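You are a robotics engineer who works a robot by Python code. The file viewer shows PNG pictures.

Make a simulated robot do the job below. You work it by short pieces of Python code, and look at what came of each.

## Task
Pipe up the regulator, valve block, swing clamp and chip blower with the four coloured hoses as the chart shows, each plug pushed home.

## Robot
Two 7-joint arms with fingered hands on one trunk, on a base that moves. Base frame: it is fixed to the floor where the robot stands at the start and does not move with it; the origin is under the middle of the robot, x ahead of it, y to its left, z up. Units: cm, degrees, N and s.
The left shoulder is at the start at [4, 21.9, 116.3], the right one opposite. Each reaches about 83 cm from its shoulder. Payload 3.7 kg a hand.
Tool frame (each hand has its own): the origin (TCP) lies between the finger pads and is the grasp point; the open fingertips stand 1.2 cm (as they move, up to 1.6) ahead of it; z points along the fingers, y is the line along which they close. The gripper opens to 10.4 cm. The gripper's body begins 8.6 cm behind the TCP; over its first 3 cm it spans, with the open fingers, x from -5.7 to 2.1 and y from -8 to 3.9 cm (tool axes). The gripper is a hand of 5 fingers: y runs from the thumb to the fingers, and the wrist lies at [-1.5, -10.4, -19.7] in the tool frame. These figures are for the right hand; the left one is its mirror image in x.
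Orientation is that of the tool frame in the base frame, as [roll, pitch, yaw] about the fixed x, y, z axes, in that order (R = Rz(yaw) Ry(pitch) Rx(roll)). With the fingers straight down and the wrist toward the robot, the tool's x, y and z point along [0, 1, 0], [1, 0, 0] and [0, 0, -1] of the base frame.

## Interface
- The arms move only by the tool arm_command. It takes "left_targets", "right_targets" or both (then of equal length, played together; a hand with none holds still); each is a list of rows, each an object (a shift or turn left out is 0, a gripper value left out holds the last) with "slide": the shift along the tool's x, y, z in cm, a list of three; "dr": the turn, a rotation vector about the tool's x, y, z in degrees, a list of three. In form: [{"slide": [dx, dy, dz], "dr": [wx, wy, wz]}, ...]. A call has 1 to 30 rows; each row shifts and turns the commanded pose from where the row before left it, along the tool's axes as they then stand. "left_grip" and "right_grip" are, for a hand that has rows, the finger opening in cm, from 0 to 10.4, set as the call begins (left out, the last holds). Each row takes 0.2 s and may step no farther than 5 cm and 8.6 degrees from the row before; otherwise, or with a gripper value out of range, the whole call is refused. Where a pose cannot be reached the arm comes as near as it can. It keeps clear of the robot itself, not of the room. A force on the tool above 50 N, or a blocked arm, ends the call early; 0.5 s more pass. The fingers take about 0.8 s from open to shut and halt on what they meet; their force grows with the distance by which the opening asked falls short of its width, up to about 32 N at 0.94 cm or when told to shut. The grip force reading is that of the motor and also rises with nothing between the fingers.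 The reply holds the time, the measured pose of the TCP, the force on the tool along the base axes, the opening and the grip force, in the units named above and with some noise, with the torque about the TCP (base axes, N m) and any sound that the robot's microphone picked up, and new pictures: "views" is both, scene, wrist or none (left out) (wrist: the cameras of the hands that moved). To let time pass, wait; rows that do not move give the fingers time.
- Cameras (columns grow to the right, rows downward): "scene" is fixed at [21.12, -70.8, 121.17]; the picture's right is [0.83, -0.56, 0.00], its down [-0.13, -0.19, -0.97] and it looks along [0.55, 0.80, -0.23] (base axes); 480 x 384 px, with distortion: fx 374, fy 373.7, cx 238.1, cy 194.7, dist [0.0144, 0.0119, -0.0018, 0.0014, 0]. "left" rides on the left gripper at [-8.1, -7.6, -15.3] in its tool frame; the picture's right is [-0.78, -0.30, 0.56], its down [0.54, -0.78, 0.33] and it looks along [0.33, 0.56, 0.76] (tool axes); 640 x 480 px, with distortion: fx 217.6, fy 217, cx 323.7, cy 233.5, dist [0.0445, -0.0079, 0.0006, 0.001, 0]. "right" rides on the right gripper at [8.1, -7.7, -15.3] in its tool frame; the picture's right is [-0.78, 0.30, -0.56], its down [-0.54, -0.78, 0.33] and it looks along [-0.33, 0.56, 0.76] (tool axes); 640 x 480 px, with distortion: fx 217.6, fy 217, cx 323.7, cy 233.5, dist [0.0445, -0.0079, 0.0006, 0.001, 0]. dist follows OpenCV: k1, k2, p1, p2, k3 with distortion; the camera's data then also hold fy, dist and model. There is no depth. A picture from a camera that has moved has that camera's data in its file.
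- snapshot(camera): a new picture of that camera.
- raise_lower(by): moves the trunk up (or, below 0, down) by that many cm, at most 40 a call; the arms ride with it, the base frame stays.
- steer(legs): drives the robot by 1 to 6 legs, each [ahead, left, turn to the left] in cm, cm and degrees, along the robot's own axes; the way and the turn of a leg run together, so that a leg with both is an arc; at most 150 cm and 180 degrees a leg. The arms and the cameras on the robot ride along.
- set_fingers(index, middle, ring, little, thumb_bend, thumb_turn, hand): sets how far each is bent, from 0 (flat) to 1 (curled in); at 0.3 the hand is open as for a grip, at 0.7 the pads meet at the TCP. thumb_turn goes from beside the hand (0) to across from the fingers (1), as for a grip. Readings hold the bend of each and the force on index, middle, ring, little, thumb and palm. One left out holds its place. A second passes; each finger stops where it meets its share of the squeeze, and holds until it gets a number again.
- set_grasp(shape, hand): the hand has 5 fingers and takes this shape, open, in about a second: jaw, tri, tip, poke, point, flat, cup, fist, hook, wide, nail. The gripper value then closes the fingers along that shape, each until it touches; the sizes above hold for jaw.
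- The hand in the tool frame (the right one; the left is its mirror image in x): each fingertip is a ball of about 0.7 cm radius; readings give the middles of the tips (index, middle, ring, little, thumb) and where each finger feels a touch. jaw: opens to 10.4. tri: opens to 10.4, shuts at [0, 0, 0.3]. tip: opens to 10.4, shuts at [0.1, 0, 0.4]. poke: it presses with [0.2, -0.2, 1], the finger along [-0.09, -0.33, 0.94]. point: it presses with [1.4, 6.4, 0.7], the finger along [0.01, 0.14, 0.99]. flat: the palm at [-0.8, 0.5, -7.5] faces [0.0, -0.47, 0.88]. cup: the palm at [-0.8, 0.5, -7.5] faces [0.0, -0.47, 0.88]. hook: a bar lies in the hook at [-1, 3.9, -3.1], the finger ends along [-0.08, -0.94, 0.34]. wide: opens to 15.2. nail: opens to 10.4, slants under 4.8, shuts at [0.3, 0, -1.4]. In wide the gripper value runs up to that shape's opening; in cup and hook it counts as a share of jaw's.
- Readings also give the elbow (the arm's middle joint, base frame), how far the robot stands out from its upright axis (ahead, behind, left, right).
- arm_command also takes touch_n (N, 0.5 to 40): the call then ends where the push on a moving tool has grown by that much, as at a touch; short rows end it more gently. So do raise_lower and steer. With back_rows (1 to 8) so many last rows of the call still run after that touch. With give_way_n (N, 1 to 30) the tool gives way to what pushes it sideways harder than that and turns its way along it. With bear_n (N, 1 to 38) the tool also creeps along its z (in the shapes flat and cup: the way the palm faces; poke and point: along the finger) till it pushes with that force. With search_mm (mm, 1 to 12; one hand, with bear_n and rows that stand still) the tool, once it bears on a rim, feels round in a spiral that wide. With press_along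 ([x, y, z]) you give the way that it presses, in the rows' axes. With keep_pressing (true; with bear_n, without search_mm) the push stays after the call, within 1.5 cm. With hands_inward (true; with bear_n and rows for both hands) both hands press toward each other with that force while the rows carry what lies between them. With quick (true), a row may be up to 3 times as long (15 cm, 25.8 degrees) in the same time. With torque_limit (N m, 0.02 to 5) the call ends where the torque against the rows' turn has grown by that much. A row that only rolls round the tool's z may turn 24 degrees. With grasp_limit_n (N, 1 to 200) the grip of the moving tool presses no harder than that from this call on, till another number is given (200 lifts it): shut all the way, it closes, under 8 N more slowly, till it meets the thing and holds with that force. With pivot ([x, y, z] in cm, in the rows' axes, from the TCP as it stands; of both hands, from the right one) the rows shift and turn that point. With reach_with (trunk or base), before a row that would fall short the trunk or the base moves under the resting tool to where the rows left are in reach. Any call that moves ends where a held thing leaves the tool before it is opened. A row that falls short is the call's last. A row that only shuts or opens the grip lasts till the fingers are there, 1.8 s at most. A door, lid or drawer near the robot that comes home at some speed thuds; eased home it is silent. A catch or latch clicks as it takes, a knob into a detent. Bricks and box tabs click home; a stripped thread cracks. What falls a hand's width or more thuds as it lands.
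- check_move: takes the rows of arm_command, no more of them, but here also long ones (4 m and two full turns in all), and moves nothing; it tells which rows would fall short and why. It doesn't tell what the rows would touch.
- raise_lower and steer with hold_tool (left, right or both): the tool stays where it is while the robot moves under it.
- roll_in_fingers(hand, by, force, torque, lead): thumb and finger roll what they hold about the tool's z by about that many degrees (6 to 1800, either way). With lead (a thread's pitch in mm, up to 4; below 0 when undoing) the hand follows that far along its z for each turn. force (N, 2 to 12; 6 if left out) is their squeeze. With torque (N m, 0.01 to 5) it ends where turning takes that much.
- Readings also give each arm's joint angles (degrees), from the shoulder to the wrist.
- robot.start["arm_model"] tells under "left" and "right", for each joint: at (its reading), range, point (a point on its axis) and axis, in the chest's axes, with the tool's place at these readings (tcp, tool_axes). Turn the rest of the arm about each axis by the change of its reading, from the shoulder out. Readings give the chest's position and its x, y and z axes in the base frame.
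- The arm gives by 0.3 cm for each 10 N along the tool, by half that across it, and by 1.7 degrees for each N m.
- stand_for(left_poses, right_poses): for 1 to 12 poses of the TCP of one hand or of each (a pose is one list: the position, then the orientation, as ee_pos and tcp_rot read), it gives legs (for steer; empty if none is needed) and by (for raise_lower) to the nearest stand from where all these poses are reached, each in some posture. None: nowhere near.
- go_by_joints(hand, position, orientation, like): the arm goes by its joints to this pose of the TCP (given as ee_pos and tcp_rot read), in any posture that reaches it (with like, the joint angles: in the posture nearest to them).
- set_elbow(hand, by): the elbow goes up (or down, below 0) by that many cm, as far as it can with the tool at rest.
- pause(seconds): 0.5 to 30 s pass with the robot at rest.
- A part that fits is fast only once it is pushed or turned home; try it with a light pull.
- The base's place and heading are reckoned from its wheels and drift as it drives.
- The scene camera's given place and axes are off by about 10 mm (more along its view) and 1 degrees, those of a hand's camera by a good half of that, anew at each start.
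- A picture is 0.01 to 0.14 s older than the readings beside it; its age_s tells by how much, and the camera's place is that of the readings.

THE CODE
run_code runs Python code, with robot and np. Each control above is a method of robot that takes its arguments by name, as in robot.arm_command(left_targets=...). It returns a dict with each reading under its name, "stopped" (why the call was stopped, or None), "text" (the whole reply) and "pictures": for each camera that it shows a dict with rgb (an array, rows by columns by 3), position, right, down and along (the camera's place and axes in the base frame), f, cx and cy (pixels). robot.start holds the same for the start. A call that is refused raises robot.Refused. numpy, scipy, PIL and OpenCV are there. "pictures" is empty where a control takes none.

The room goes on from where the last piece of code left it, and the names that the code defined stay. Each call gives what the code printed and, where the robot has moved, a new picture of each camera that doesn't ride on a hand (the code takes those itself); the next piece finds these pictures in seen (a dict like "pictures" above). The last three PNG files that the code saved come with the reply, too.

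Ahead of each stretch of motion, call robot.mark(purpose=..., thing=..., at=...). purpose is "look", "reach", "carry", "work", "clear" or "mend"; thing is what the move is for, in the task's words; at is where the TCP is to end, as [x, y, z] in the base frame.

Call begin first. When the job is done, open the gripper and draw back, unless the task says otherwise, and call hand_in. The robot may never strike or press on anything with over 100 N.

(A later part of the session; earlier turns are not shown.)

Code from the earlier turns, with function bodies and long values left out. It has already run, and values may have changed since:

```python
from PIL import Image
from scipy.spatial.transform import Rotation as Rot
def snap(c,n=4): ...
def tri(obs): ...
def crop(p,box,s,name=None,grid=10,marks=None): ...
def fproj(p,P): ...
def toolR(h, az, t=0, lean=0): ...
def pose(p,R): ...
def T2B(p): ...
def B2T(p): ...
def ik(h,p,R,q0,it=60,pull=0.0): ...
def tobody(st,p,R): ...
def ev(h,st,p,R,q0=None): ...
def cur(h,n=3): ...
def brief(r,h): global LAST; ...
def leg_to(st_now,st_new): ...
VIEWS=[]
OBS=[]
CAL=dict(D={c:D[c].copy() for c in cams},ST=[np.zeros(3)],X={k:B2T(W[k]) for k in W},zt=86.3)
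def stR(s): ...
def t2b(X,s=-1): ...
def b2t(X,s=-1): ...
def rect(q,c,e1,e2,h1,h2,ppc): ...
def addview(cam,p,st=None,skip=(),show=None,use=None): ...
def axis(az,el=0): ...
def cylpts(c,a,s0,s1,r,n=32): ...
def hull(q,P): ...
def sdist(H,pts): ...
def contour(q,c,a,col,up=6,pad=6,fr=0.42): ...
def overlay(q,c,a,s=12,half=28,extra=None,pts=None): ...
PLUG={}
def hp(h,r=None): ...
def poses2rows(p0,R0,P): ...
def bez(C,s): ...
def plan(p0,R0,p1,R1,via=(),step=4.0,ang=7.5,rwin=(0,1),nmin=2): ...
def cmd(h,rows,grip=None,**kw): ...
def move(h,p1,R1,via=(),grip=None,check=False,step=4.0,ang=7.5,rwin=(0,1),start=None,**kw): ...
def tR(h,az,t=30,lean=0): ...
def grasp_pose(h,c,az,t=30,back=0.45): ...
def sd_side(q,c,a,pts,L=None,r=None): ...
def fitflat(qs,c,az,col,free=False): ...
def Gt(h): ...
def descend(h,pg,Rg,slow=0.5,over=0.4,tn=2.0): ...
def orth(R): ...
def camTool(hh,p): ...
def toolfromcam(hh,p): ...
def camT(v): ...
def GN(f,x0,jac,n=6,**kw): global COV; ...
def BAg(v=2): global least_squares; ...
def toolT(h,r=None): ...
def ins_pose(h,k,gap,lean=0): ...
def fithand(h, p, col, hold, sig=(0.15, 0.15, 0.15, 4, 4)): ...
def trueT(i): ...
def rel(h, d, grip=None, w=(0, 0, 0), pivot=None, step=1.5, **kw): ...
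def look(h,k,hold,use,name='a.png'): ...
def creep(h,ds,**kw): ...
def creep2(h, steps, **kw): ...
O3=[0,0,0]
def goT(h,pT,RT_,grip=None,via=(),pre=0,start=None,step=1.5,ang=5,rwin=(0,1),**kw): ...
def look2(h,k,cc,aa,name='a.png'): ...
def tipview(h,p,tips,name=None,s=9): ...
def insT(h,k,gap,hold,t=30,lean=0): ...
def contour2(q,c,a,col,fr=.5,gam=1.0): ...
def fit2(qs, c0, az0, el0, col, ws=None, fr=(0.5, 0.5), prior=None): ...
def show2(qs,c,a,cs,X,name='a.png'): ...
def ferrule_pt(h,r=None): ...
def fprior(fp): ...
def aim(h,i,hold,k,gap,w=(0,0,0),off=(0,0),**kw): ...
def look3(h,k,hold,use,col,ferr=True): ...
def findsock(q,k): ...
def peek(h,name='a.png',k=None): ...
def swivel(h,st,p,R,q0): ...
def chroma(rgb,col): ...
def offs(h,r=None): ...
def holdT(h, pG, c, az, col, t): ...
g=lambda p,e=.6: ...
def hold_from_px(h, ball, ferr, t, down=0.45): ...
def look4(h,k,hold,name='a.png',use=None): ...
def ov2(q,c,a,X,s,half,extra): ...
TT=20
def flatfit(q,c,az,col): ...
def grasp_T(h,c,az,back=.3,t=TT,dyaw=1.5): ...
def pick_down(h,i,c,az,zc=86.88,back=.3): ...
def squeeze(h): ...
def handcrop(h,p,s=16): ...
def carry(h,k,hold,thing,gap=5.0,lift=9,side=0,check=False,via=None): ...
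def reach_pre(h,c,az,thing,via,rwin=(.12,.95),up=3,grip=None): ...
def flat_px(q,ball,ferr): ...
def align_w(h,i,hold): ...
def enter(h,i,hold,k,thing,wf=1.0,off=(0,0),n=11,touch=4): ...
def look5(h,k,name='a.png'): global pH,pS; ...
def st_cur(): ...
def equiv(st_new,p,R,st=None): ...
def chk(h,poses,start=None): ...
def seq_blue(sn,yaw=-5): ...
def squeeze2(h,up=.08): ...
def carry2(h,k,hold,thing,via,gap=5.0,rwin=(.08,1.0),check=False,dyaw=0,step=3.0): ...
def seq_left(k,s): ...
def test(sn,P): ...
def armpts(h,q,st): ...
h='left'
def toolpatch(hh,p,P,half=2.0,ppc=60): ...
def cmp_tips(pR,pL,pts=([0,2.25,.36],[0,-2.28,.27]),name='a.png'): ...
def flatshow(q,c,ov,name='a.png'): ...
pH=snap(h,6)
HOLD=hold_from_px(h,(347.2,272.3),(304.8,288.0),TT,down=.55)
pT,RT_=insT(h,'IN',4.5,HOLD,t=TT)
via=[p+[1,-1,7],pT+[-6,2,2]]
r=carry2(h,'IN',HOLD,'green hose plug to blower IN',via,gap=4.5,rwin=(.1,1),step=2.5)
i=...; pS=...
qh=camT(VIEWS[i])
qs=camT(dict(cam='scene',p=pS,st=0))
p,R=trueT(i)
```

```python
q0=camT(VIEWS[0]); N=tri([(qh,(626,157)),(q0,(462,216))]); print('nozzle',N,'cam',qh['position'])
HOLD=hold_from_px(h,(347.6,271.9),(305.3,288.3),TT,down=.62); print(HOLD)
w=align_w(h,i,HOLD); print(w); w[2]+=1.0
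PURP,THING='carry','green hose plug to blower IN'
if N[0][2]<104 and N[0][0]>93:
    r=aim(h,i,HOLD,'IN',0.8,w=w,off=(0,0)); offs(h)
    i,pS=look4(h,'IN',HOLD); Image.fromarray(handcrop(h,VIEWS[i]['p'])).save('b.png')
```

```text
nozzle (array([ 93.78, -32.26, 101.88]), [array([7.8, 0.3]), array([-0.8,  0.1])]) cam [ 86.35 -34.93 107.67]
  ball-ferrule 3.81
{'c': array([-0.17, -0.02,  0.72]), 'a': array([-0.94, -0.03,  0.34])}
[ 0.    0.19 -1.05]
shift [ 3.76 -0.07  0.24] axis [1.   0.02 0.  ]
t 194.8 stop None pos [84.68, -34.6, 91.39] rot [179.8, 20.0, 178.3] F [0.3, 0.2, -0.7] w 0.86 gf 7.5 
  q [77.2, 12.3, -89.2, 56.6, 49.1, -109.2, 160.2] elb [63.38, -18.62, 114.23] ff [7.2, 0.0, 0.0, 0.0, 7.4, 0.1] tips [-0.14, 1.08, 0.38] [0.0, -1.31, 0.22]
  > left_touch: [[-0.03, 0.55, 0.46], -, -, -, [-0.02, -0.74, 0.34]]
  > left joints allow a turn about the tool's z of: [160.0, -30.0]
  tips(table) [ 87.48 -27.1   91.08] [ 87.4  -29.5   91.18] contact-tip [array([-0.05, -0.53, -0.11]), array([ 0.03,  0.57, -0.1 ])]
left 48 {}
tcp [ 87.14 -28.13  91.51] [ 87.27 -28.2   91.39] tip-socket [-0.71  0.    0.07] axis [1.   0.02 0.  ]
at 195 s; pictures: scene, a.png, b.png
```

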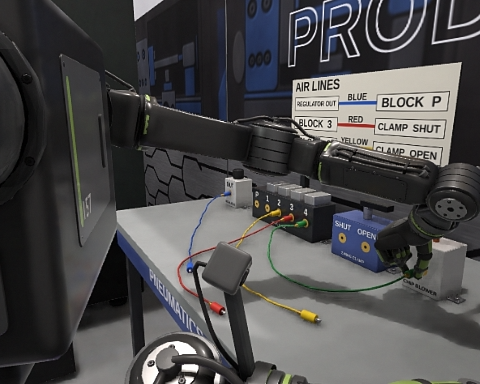

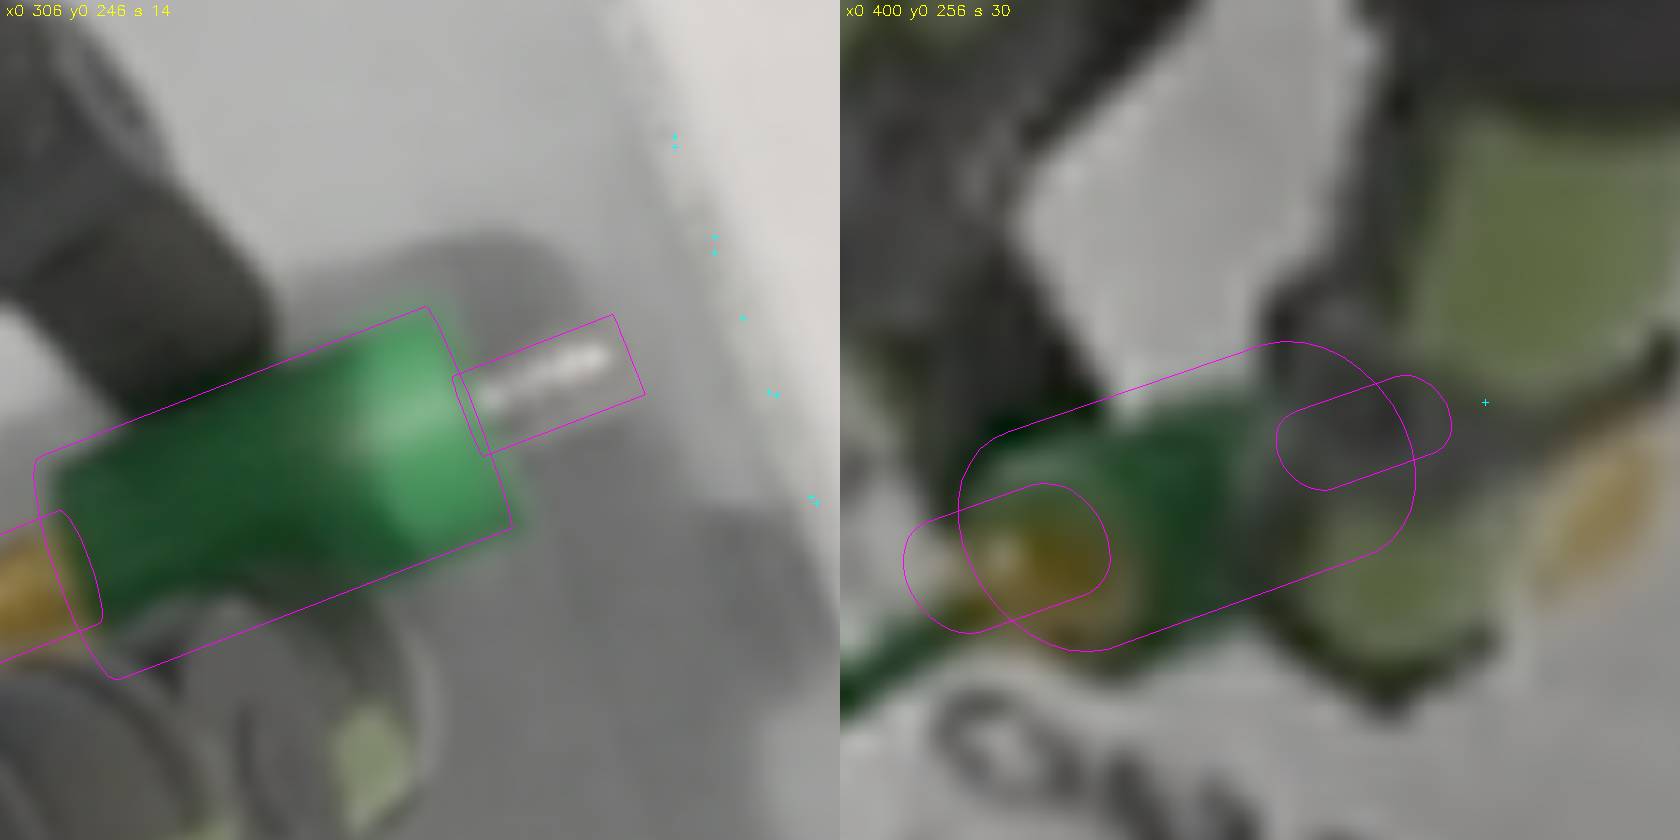

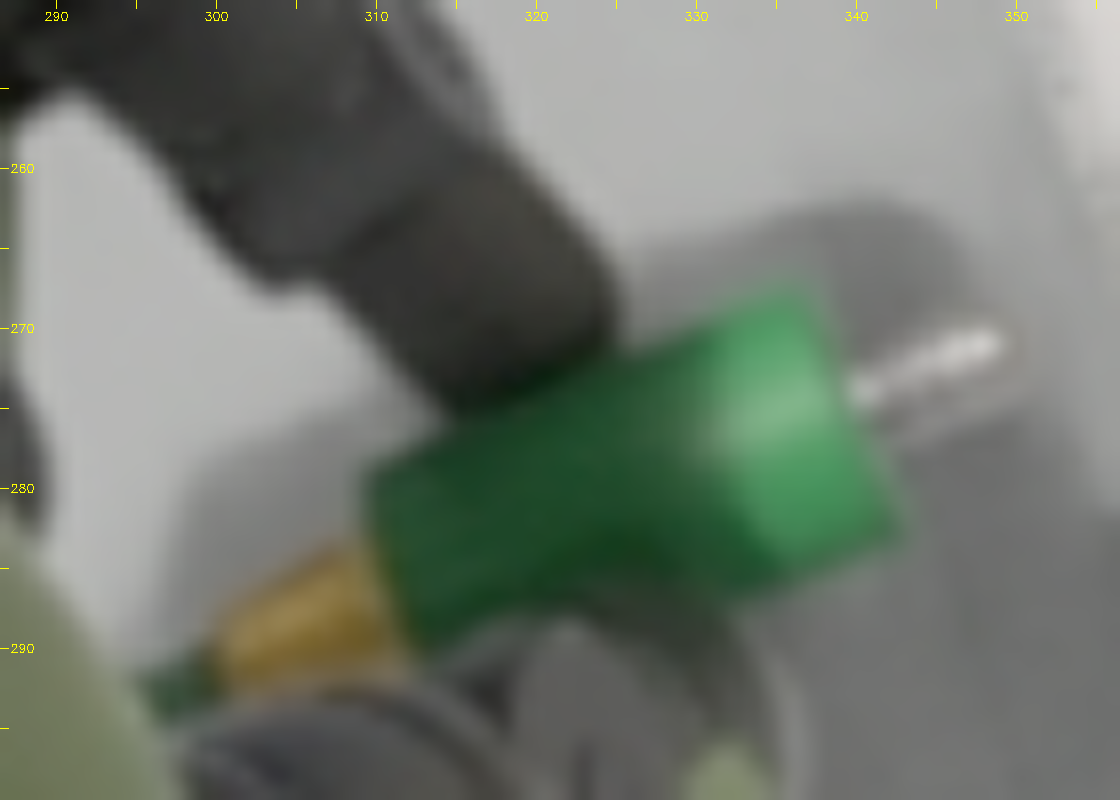

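```python
r=enter(h,i,HOLD,'IN','green hose plug into blower IN',wf=0,off=(0.06,.08),n=10)
i=look5(h,'IN')
```

```text
turn [ 0.  0. -0.] to socket [0.71 0.06 0.01]
t 197.7 stop stopped in row 12 (left hand): the force on the tool changed by as much as was asked; the commanded pose now lies on the row's line, as far along as the tool got pos [85.65, -34.58, 91.49] rot [179.8, 20.0, 178.4] F [0.4, 0.7, -0.1] w 0.88 gf 16.1 
  q [77.4, 11.1, -89.1, 52.8, 48.5, -107.8, 158.1] elb [63.35, -18.97, 114.54] ff [15.2, 0.0, 0.1, 0.1, 14.2, 0.0] tips [-0.2, 1.12, 0.46] [0.02, -1.23, 0.22]
  > left_touch: [[-0.14, 0.69, 0.49], -, -, -, [0.01, -0.66, 0.37]]
  > left joints allow a turn about the tool's z of: [160.0, -40.0]
  > stopped in row 12 (left hand): the force on the tool changed by as much as was asked; the commanded pose now lies on the row's line, as far along as the tool got
  F table [ 0.35  0.73 -0.1 ] tq [0.03 0.   0.01] tcp [ 88.23 -28.1   91.49]
  tips(table) [ 88.52 -26.97  91.13] [ 88.35 -29.33  91.27] contact-tip [array([-0.03, -0.43, -0.05]), array([ 0.03,  0.57, -0.14])]
left 49 {}
tcp [ 88.2  -28.19  91.51] [ 88.23 -28.1   91.49]
at 198 s; pictures: scene, a.png
```

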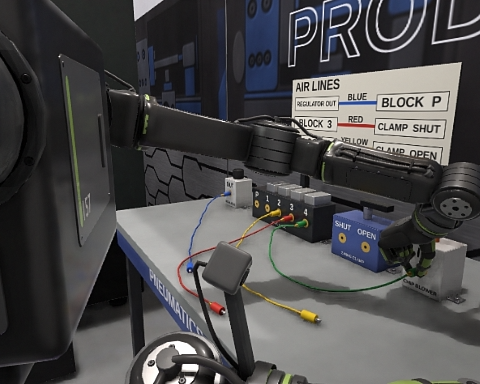

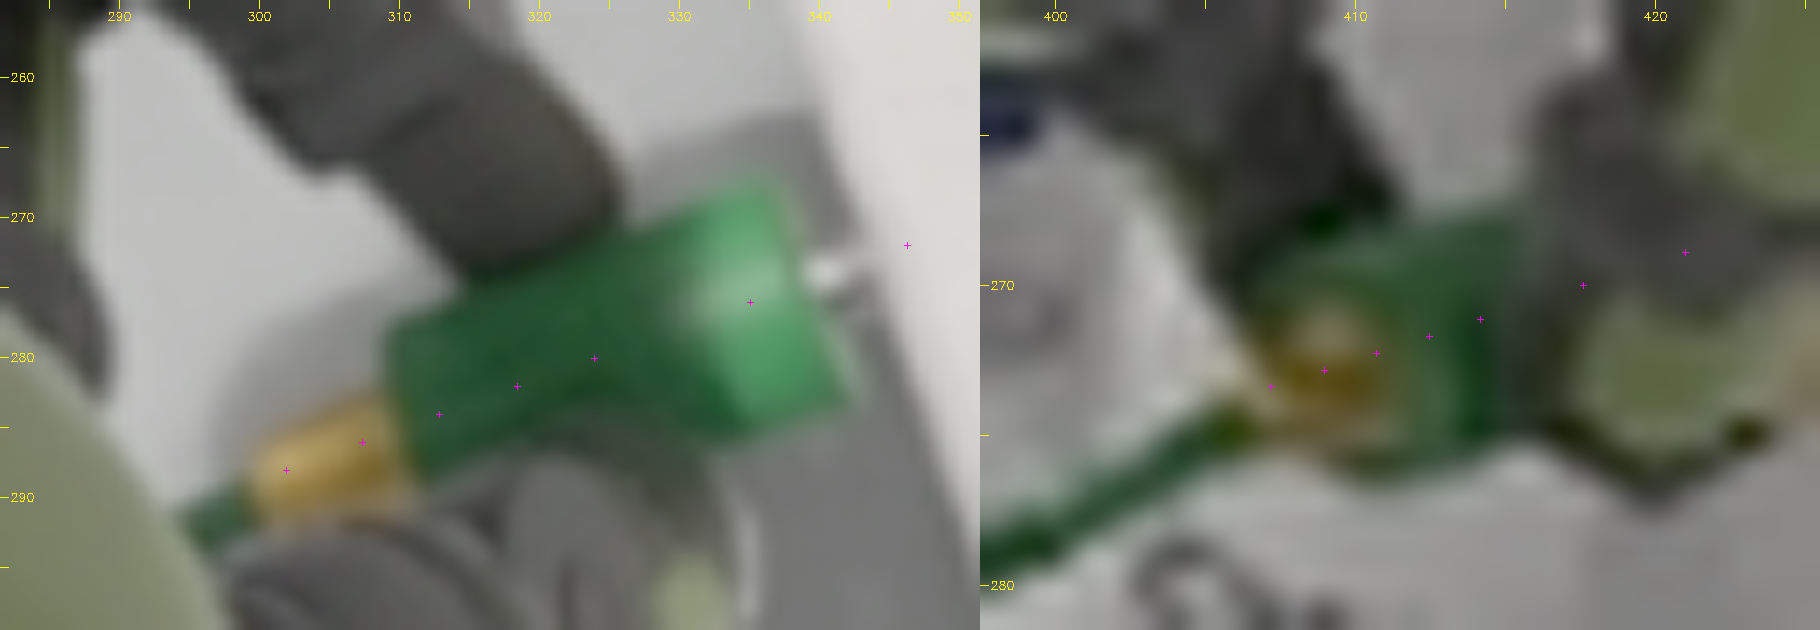

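```python
r=creep2(h,[([.12,-.018,0],(0,0,.5))]*9,touch_n=20); offs(h)
i=look5(h,'IN')
```

```text
t 199.9 stop None pos [86.21, -34.97, 91.57] rot [179.9, 19.6, -177.3] F [-13.4, 3.0, 1.2] w 0.89 gf 18.1 
  q [77.6, 6.6, -88.2, 42.7, 48.8, -107.1, 156.6] elb [62.36, -21.71, 114.4] ff [18.7, 0.0, 0.1, 0.0, 14.1, 0.1] tips [-0.12, 1.13, 0.48] [0.18, -1.12, 0.26]
  > left_touch: [[0.08, 0.84, 0.55], -, -, -, [0.09, -0.62, 0.45]]
  > left joints allow a turn about the tool's z of: [160.0, -20.0]
  F table [-13.59   2.     1.2 ] tq [0.01 0.05 0.07] tcp [ 88.82 -28.45  91.57]
  tips(table) [ 88.95 -27.3   91.16] [ 88.87 -29.57  91.26] contact-tip [array([-0.13, -0.31, -0.13]), array([ 0.09,  0.51, -0.15])]
left 50 {}
tcp [ 88.77 -28.48  91.74] [ 88.82 -28.45  91.57]
at 200 s; pictures: scene, a.png
```

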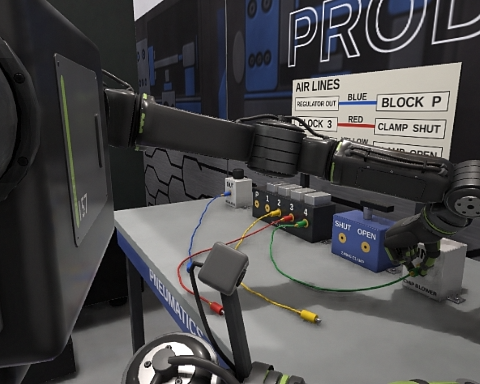

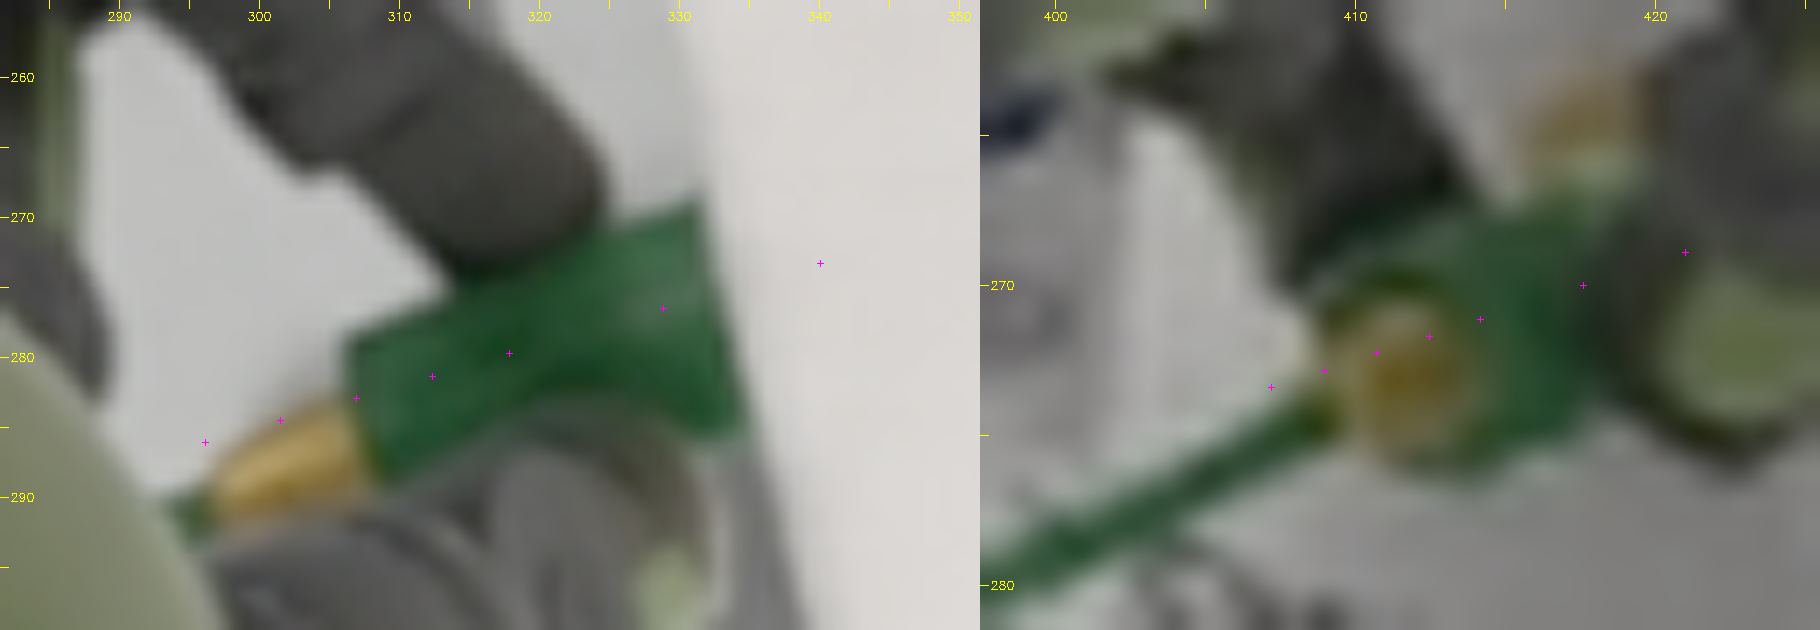

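```python
r=creep2(h,[([.06,.08,0],O3)]*2+[([.12,.02,0],O3)]*2,touch_n=12); offs(h)
i=look5(h,'IN')
```

```text
t 200.9 stop None pos [86.43, -34.9, 91.72] rot [179.8, 19.6, -177.4] F [-12.1, 1.9, 0.0] w 0.84 gf 17.6 
  q [77.8, 6.5, -88.1, 41.9, 48.6, -106.6, 155.9] elb [62.65, -21.79, 114.61] ff [15.7, 0.0, 0.0, 0.1, 13.4, 0.0] tips [-0.12, 1.13, 0.48] [0.18, -1.12, 0.26]
  > left_touch: [[-0.11, 0.73, 0.43], -, -, -, [0.13, -0.75, 0.45]]
  > left joints allow a turn about the tool's z of: [160.0, -20.0]
  > heard: snap
  F table [-12.21   1.     0.  ] tq [0.01 0.06 0.02] tcp [ 89.03 -28.37  91.72]
  tips(table) [ 89.17 -27.21  91.31] [ 89.09 -29.49  91.41] contact-tip [array([ 0.02, -0.4 ,  0.04]), array([ 0.07,  0.38, -0.16])]
left 51 {}
tcp [ 89.21 -28.32  91.75] [ 89.03 -28.37  91.72]
at 201 s; pictures: scene, a.png
```

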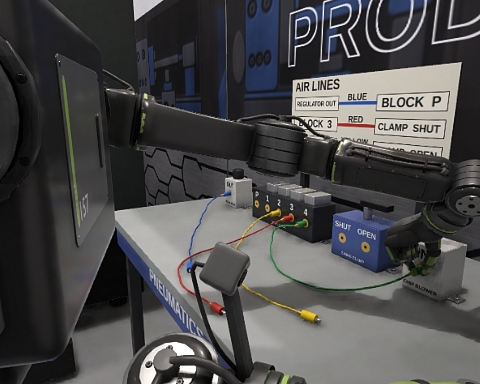

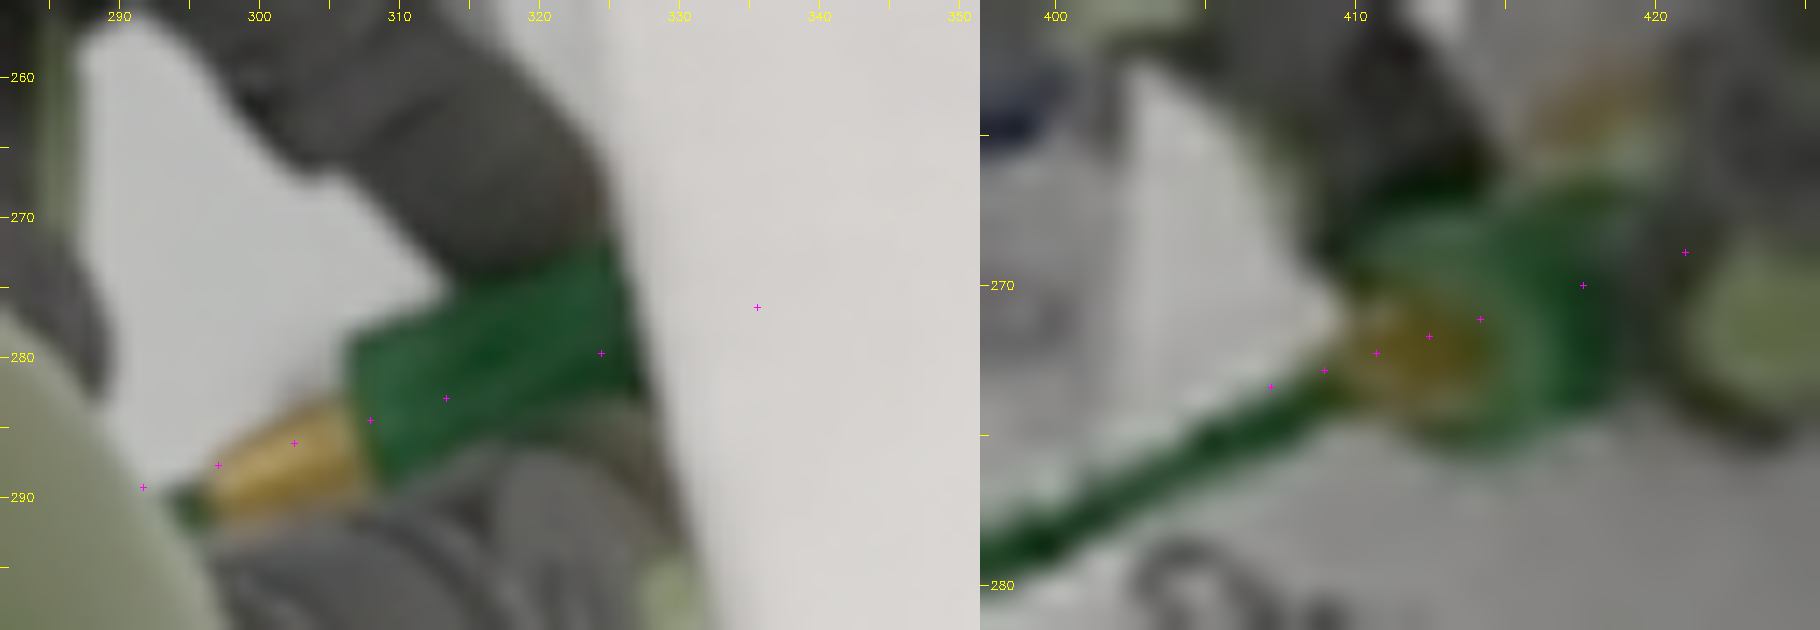

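```python
robot.mark(purpose='work',thing='light pull on the green plug in blower IN',at=[float(v) for v in t2b(toolT(h)[0]-[.5,0,0])])
r=creep2(h,[([-.25,.02,-.03],O3)]*3+[([-.13,0,0],O3)]*3); offs(h)
i=look5(h,'IN')
qs=camT(dict(cam='scene',p=pS,st=0)); Image.fromarray(crop(g(qs,.8),(285,298,335,333),24,grid=5)).save('b.png')
```

```text
t 202.5 stop None pos [86.22, -34.75, 91.57] rot [-179.9, 20.2, -177.6] F [4.4, -2.5, 1.1] w 0.85 gf 17.9 
  q [77.3, 8.6, -87.7, 47.1, 48.2, -108.1, 158.5] elb [62.72, -20.78, 114.31] ff [15.4, 0.0, 0.0, 0.0, 17.3, 0.0] tips [-0.15, 1.03, 0.39] [-0.18, -1.15, 0.29]
  > left_touch: [[-0.08, 0.59, 0.37], -, -, -, [-0.22, -0.86, 0.51]]
  > left joints allow a turn about the tool's z of: [160.0, -30.0]
  F table [ 4.57 -2.17  1.1 ] tq [-0.02 -0.03 -0.11] tcp [ 88.81 -28.23  91.57]
  tips(table) [ 88.97 -27.18  91.25] [ 89.21 -29.34  91.36] contact-tip [array([-0.02, -0.45, -0.  ]), array([ 0.08,  0.3 , -0.19])]
left 52 {}
tcp [ 88.68 -28.29  91.59] [ 88.81 -28.23  91.57]
at 203 s; pictures: scene, a.png, b.png
```

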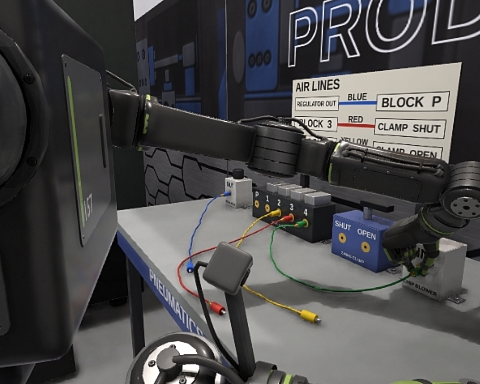

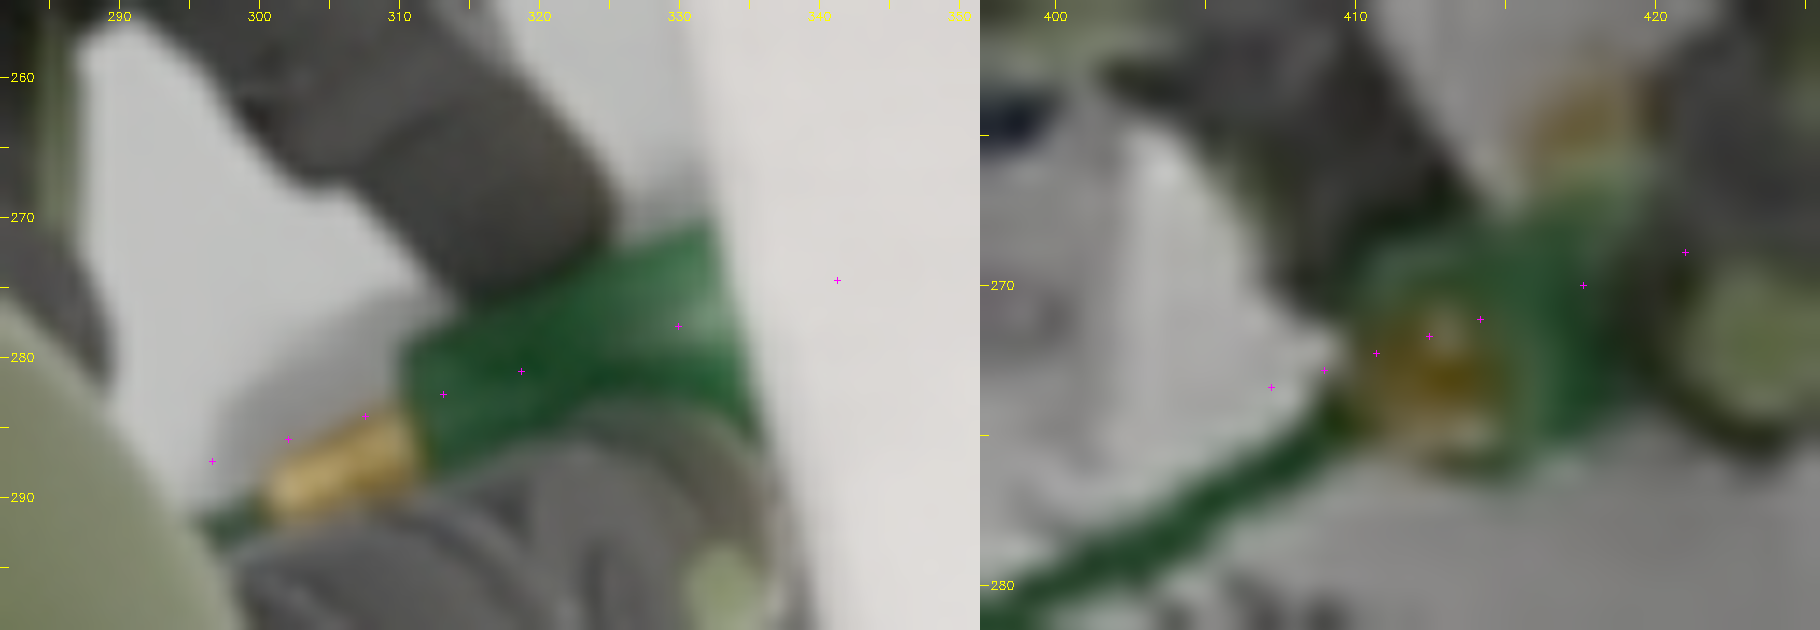

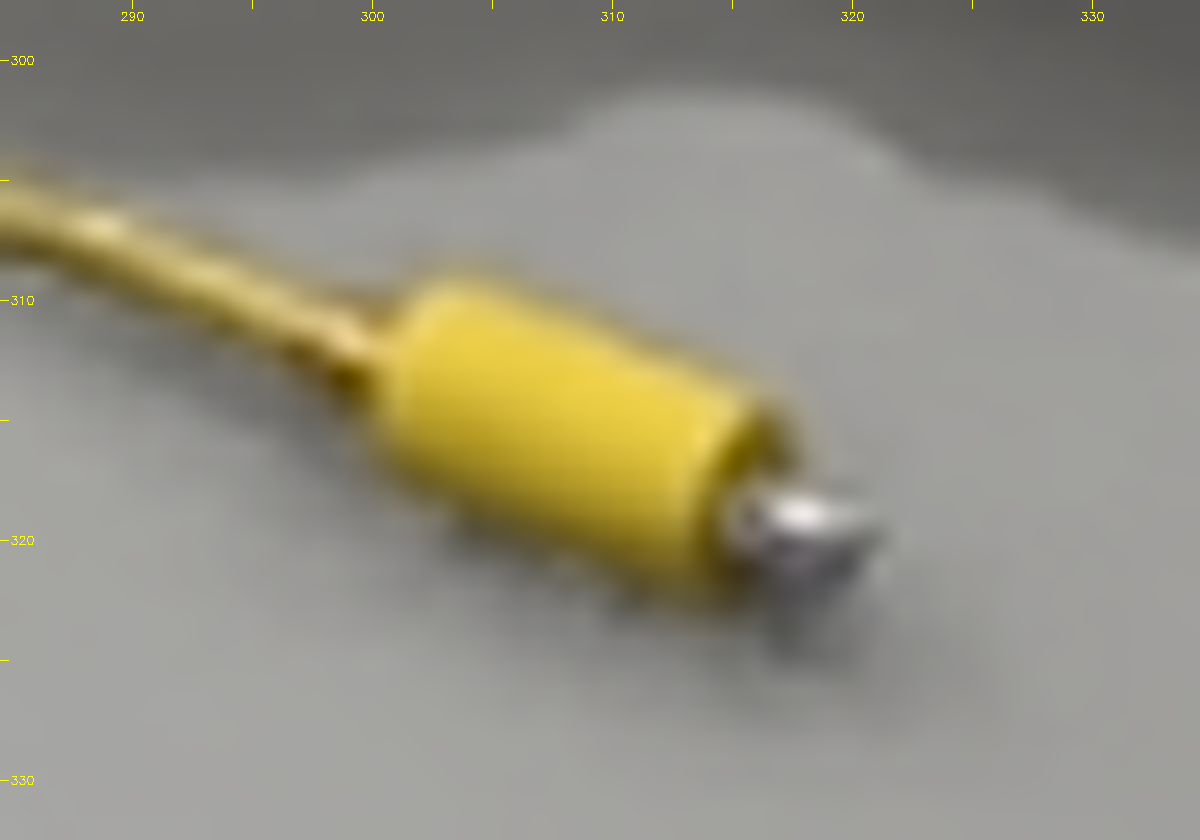

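```python
c,az=flat_px(qs,(319.2,319.9),(299.0,312.2)); PLUG['yR']=(c,az)
pT,R1=grasp_T(h,c,az); pre=pT+[0,0,2.6]; p=toolT(h)[0]; p0,R0=hp(h); Rs=stR(-1)[0]
via=[p+[-4,0,9],pre+[2,0,7]]
tx=robot.check_move(left_targets=poses2rows(p0,R0,plan(p0,R0,t2b(pre),Rs@R1,[t2b(v) for v in via],3.5,7,(.1,.9))))['text']; print(tx[:300])
if tx.startswith('every'):
    robot.mark(purpose='clear',thing='green hose plug in blower IN',at=[float(v) for v in t2b(p+[.1,0,0])])
    r=creep2(h,[([.1,.05,0],O3)],grip=3.0)
    r=reach_pre(h,c,az,'yellow hose, right plug',via,rwin=(.1,.9),up=2.6)
    pH=snap(h,6); i,im=addview(h,pH,use=['SHUT','OPEN']); BAg(0); print(trueT(i)[0],toolT(h)[0])
    q=camT(VIEWS[i]); flatshow(q,c,ov2(g(q,.7),c,axis(az),c,10,32,[])); Image.fromarray(g(pH)['rgb']).save('b.png')
```

```text
px: L 3.78 [ 65.77 -25.04  86.69] -68.70021303714518
every row is in reach
left fingertips at the last pose, as now bent (base frame): [[64.1, -29.3, 89.5], [62.1, -26.8, 95.1], [61.4, -25.1, 95.2], [60.9, -23.9, 95.2], [62.0, -30.0, 89.6]]
t 203.2 stop None pos [85.98, -34.45, 91.49] rot [179.6, 19.7, -177.2] F [0.5, -0.6, -0.1] w 1.57 gf 0.1 
  q [77.2, 8.3, -87.7, 46.1, 48.4, -108.3, 158.2] elb [62.91, -20.9, 114.39] ff [0.0, 0.0, 0.0, 0.1, 0.3, 0.0] tips [-0.04, 1.27, 0.44] [-0.29, -1.7, 0.29]
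  > left joints allow a turn about the tool's z of: [160.0, -30.0]
  F table [ 0.54 -0.56 -0.1 ] tq [-0.03 -0.03 -0.01] tcp [ 88.55 -27.95  91.49]
t 207.3 stop None pos [63.52, -29.57, 89.8] rot [179.9, 20.1, 105.5] F [0.2, 0.6, -0.3] w 3.21 gf 0.1 
  q [74.4, 50.4, -107.2, 137.9, 21.6, -92.0, 141.0] elb [61.45, 2.09, 114.76] ff [0.0, 0.0, 0.0, 0.0, 0.0, 0.0] tips [0.0, 2.24, 0.4] [-0.04, -2.31, 0.32]
  > left joints allow a turn about the tool's z of: [360.0, -50.0]
left 53 {'SHUT': 1.22, 'OPEN': 1.21}
[ 65.55 -24.68  89.89] [ 65.79 -24.75  89.8 ]
at 207 s; pictures: scene, a.png, b.png
```

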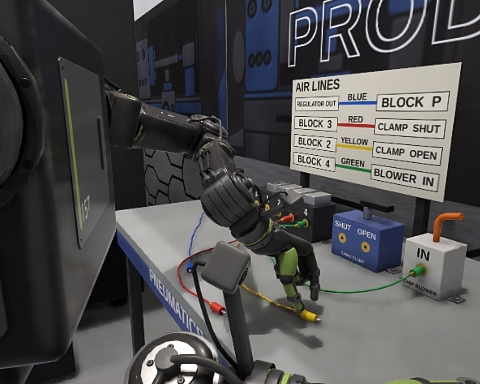

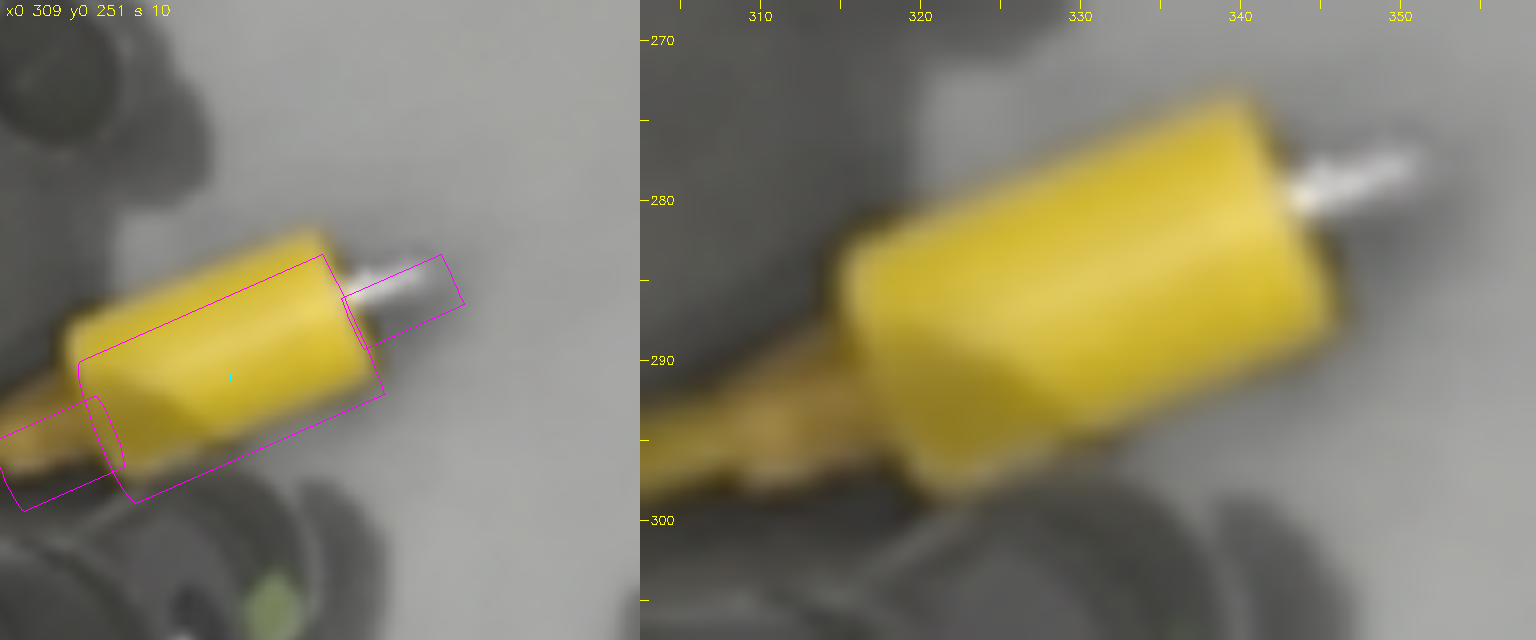

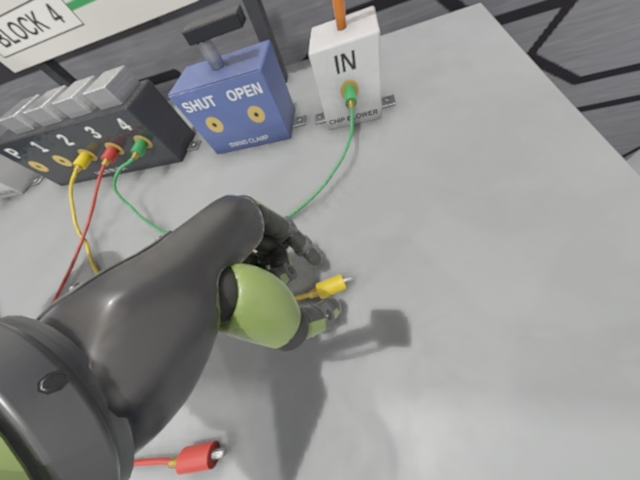

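```python
c,az=flat_px(q,(350.3,278.2),(312.3,293.3))
r=pick_down(h,i,c,az,zc=86.97)
pH=snap(h,6); Image.fromarray(handcrop(h,pH)).save('a.png')
```

```text
px: L 3.86 [ 65.98 -24.91  86.69] -70.97345859751401
t 209.8 stop None pos [63.71, -29.23, 87.29] rot [179.9, 20.1, 103.1] F [-1.4, 0.7, 9.9] w 2.05 gf 0.0 
  q [71.7, 51.4, -110.1, 134.6, 16.1, -86.3, 139.9] elb [61.12, 2.95, 113.82] ff [0.0, 0.1, 0.0, 0.0, 9.5, 0.0] tips [-0.01, 1.61, 0.45] [-0.08, -1.84, 0.26]
  > left_touch: [-, -, -, -, [0.44, -1.91, 1.12]]
  > left joints allow a turn about the tool's z of: [360.0, -60.0]
  tips(table) [ 67.54 -24.07  86.87] [ 64.24 -25.1   87.07] contact-tip [None, array([-0.12,  0.16, -0.99])]
at 210 s; pictures: scene, a.png
```

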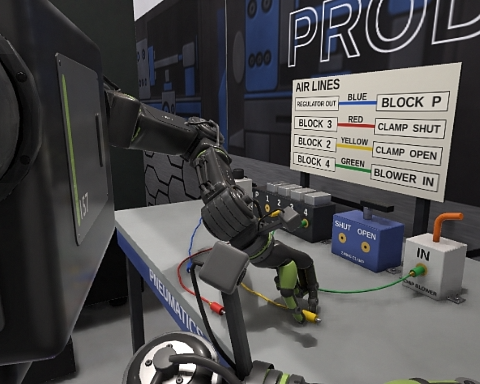

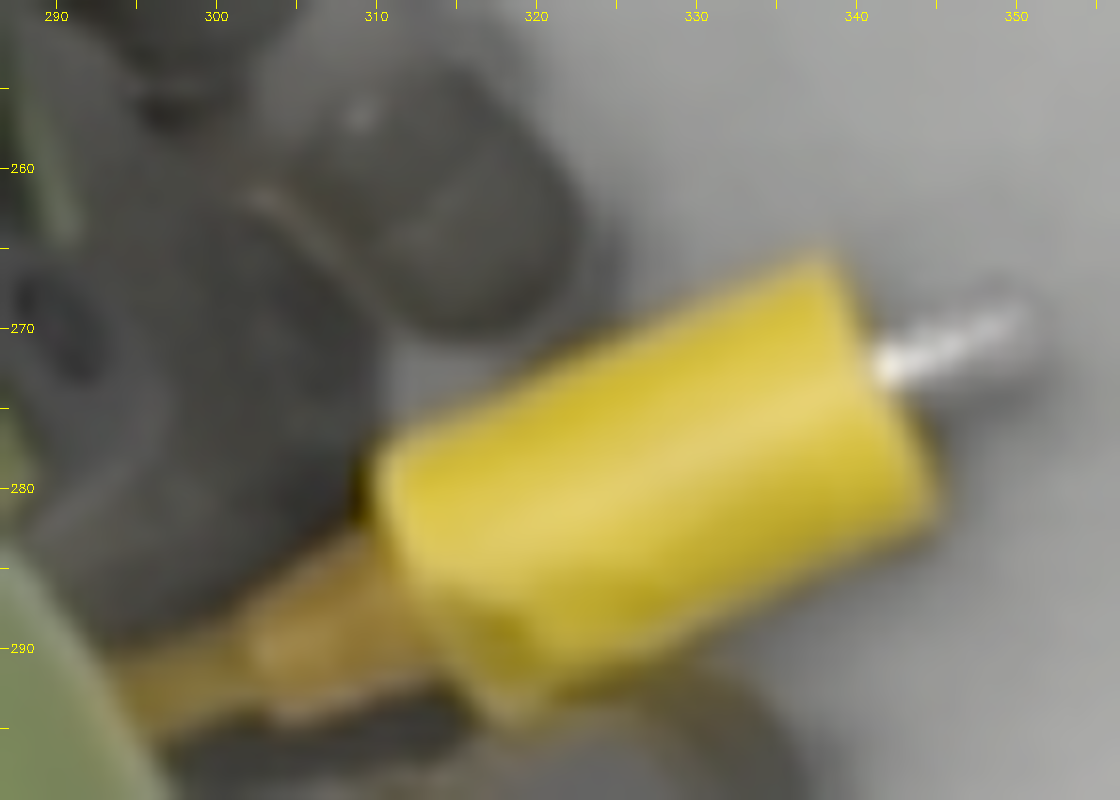

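```python
r=creep2(h,[([0,0,.1],O3),([0,0,.07],O3),(O3,O3),(O3,O3),(O3,O3)],grip=0.2,grasp_limit_n=18); offs(h)
pH=snap(h,6); Image.fromarray(handcrop(h,pH)).save('a.png')
```

```text
t 211.6 stop None pos [63.66, -29.26, 87.11] rot [179.8, 20.1, 103.2] F [-0.4, -1.3, 3.3] w 0.98 gf 18.0 
  q [71.6, 51.2, -110.0, 134.6, 16.0, -86.7, 140.0] elb [61.14, 2.49, 113.76] ff [16.8, 0.1, 0.0, 0.1, 19.9, 0.1] tips [-0.14, 1.1, 0.4] [-0.1, -1.3, 0.31]
  > left_mean force: [-0.17, -0.54, 4.27]
  > left_touch: [[-0.12, 0.68, 0.35], -, -, -, [-0.07, -0.87, 0.53]]
  > right_mean force: [-0.31, -0.04, 0.16]
  > left joints allow a turn about the tool's z of: [360.0, -60.0]
  F table [-0.3  -1.33  3.3 ] tq [ 0.01  0.06 -0.01] tcp [ 65.9  -24.43  87.11]
  tips(table) [ 67.03 -24.36  86.79] [ 64.72 -25.01  86.85] contact-tip [array([-0.41, -0.09,  0.04]), array([ 0.43,  0.08, -0.22])]
at 212 s; pictures: scene, a.png
```

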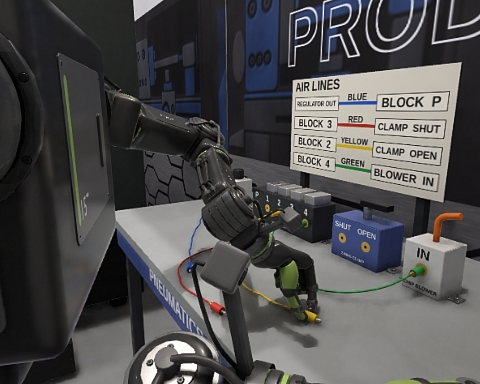

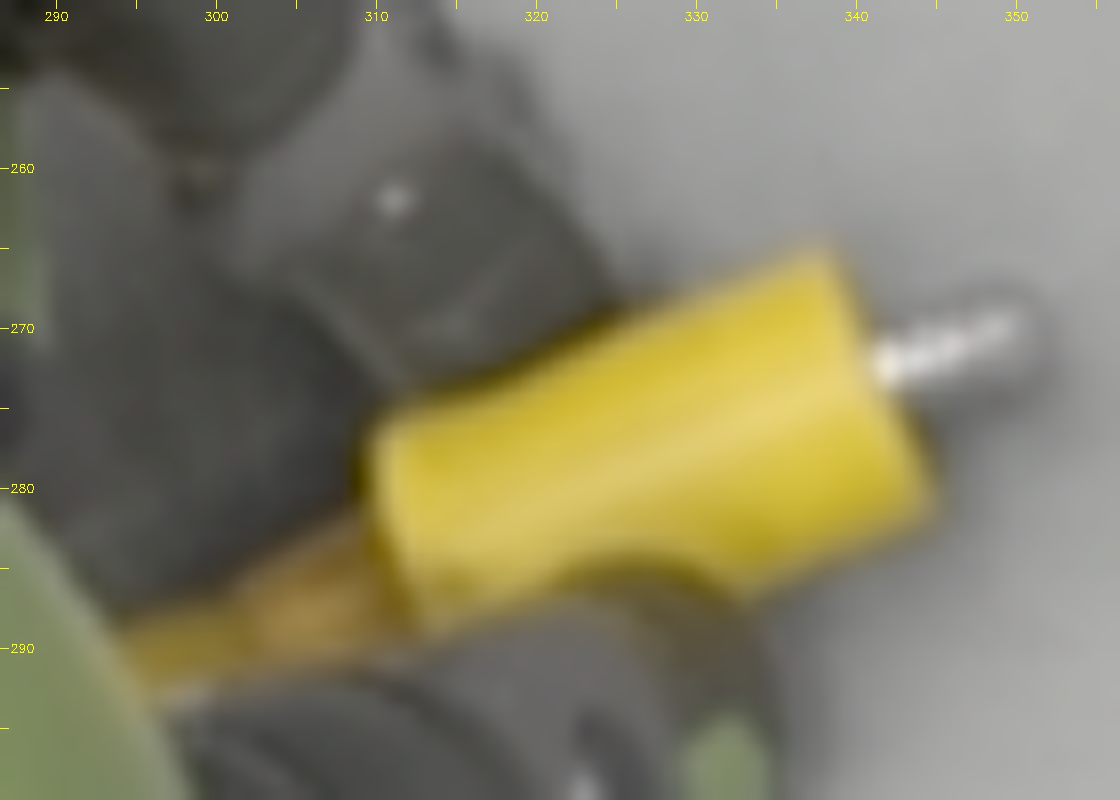

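```python
HOLD=hold_from_px(h,(349.0,270.4),(306.5,286.7),TT,down=.62); print(HOLD, toolT(h)[1]@HOLD['a'])
p=toolT(h)[0]; pT,RT_=insT(h,'OPEN',4.5,HOLD,t=TT)
via=[p+[2,0,8],pT+[-5,-2,3]]
r=carry2(h,'OPEN',HOLD,'yellow hose plug to clamp OPEN',via,gap=4.5,rwin=(.1,1),step=2.5)
if r:
    i,pS=look4(h,'OPEN',HOLD,use=['OPEN','SHUT'])
    Image.fromarray(handcrop(h,VIEWS[i]['p'])).save('b.png')
```

```text
ball-ferrule 3.83
{'c': array([-0.32,  0.06,  0.78]), 'a': array([-0.94, -0.03,  0.34])} [ 0.27 -0.96  0.  ]
t 215.1 stop None pos [81.74, -21.0, 91.54] rot [179.8, 19.8, 177.6] F [0.5, -0.5, -0.8] w 0.99 gf 7.9 
  q [75.1, 39.3, -89.9, 89.9, 50.0, -111.4, 165.9] elb [63.48, -3.63, 114.86] ff [7.9, 0.1, 0.0, 0.0, 8.0, 0.0] tips [-0.1, 1.15, 0.39] [-0.1, -1.32, 0.33]
  > left_touch: [[-0.11, 0.66, 0.5], -, -, -, [-0.11, -0.7, 0.39]]
  > left joints allow a turn about the tool's z of: [150.0, -10.0]
  tips(table) [ 83.51 -13.7   91.21] [ 83.57 -16.17  91.26] contact-tip [array([ 0.06, -0.49, -0.1 ]), array([ 0.01,  0.62, -0.05])]
left 54 {'OPEN': 1.25, 'SHUT': 1.3}
tcp [ 83.35 -14.8   91.44] [ 83.32 -14.86  91.54] tip-socket [-4.35 -0.13 -0.01] axis [ 1. -0. -0.]
at 215 s; pictures: scene, a.png, b.png
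```

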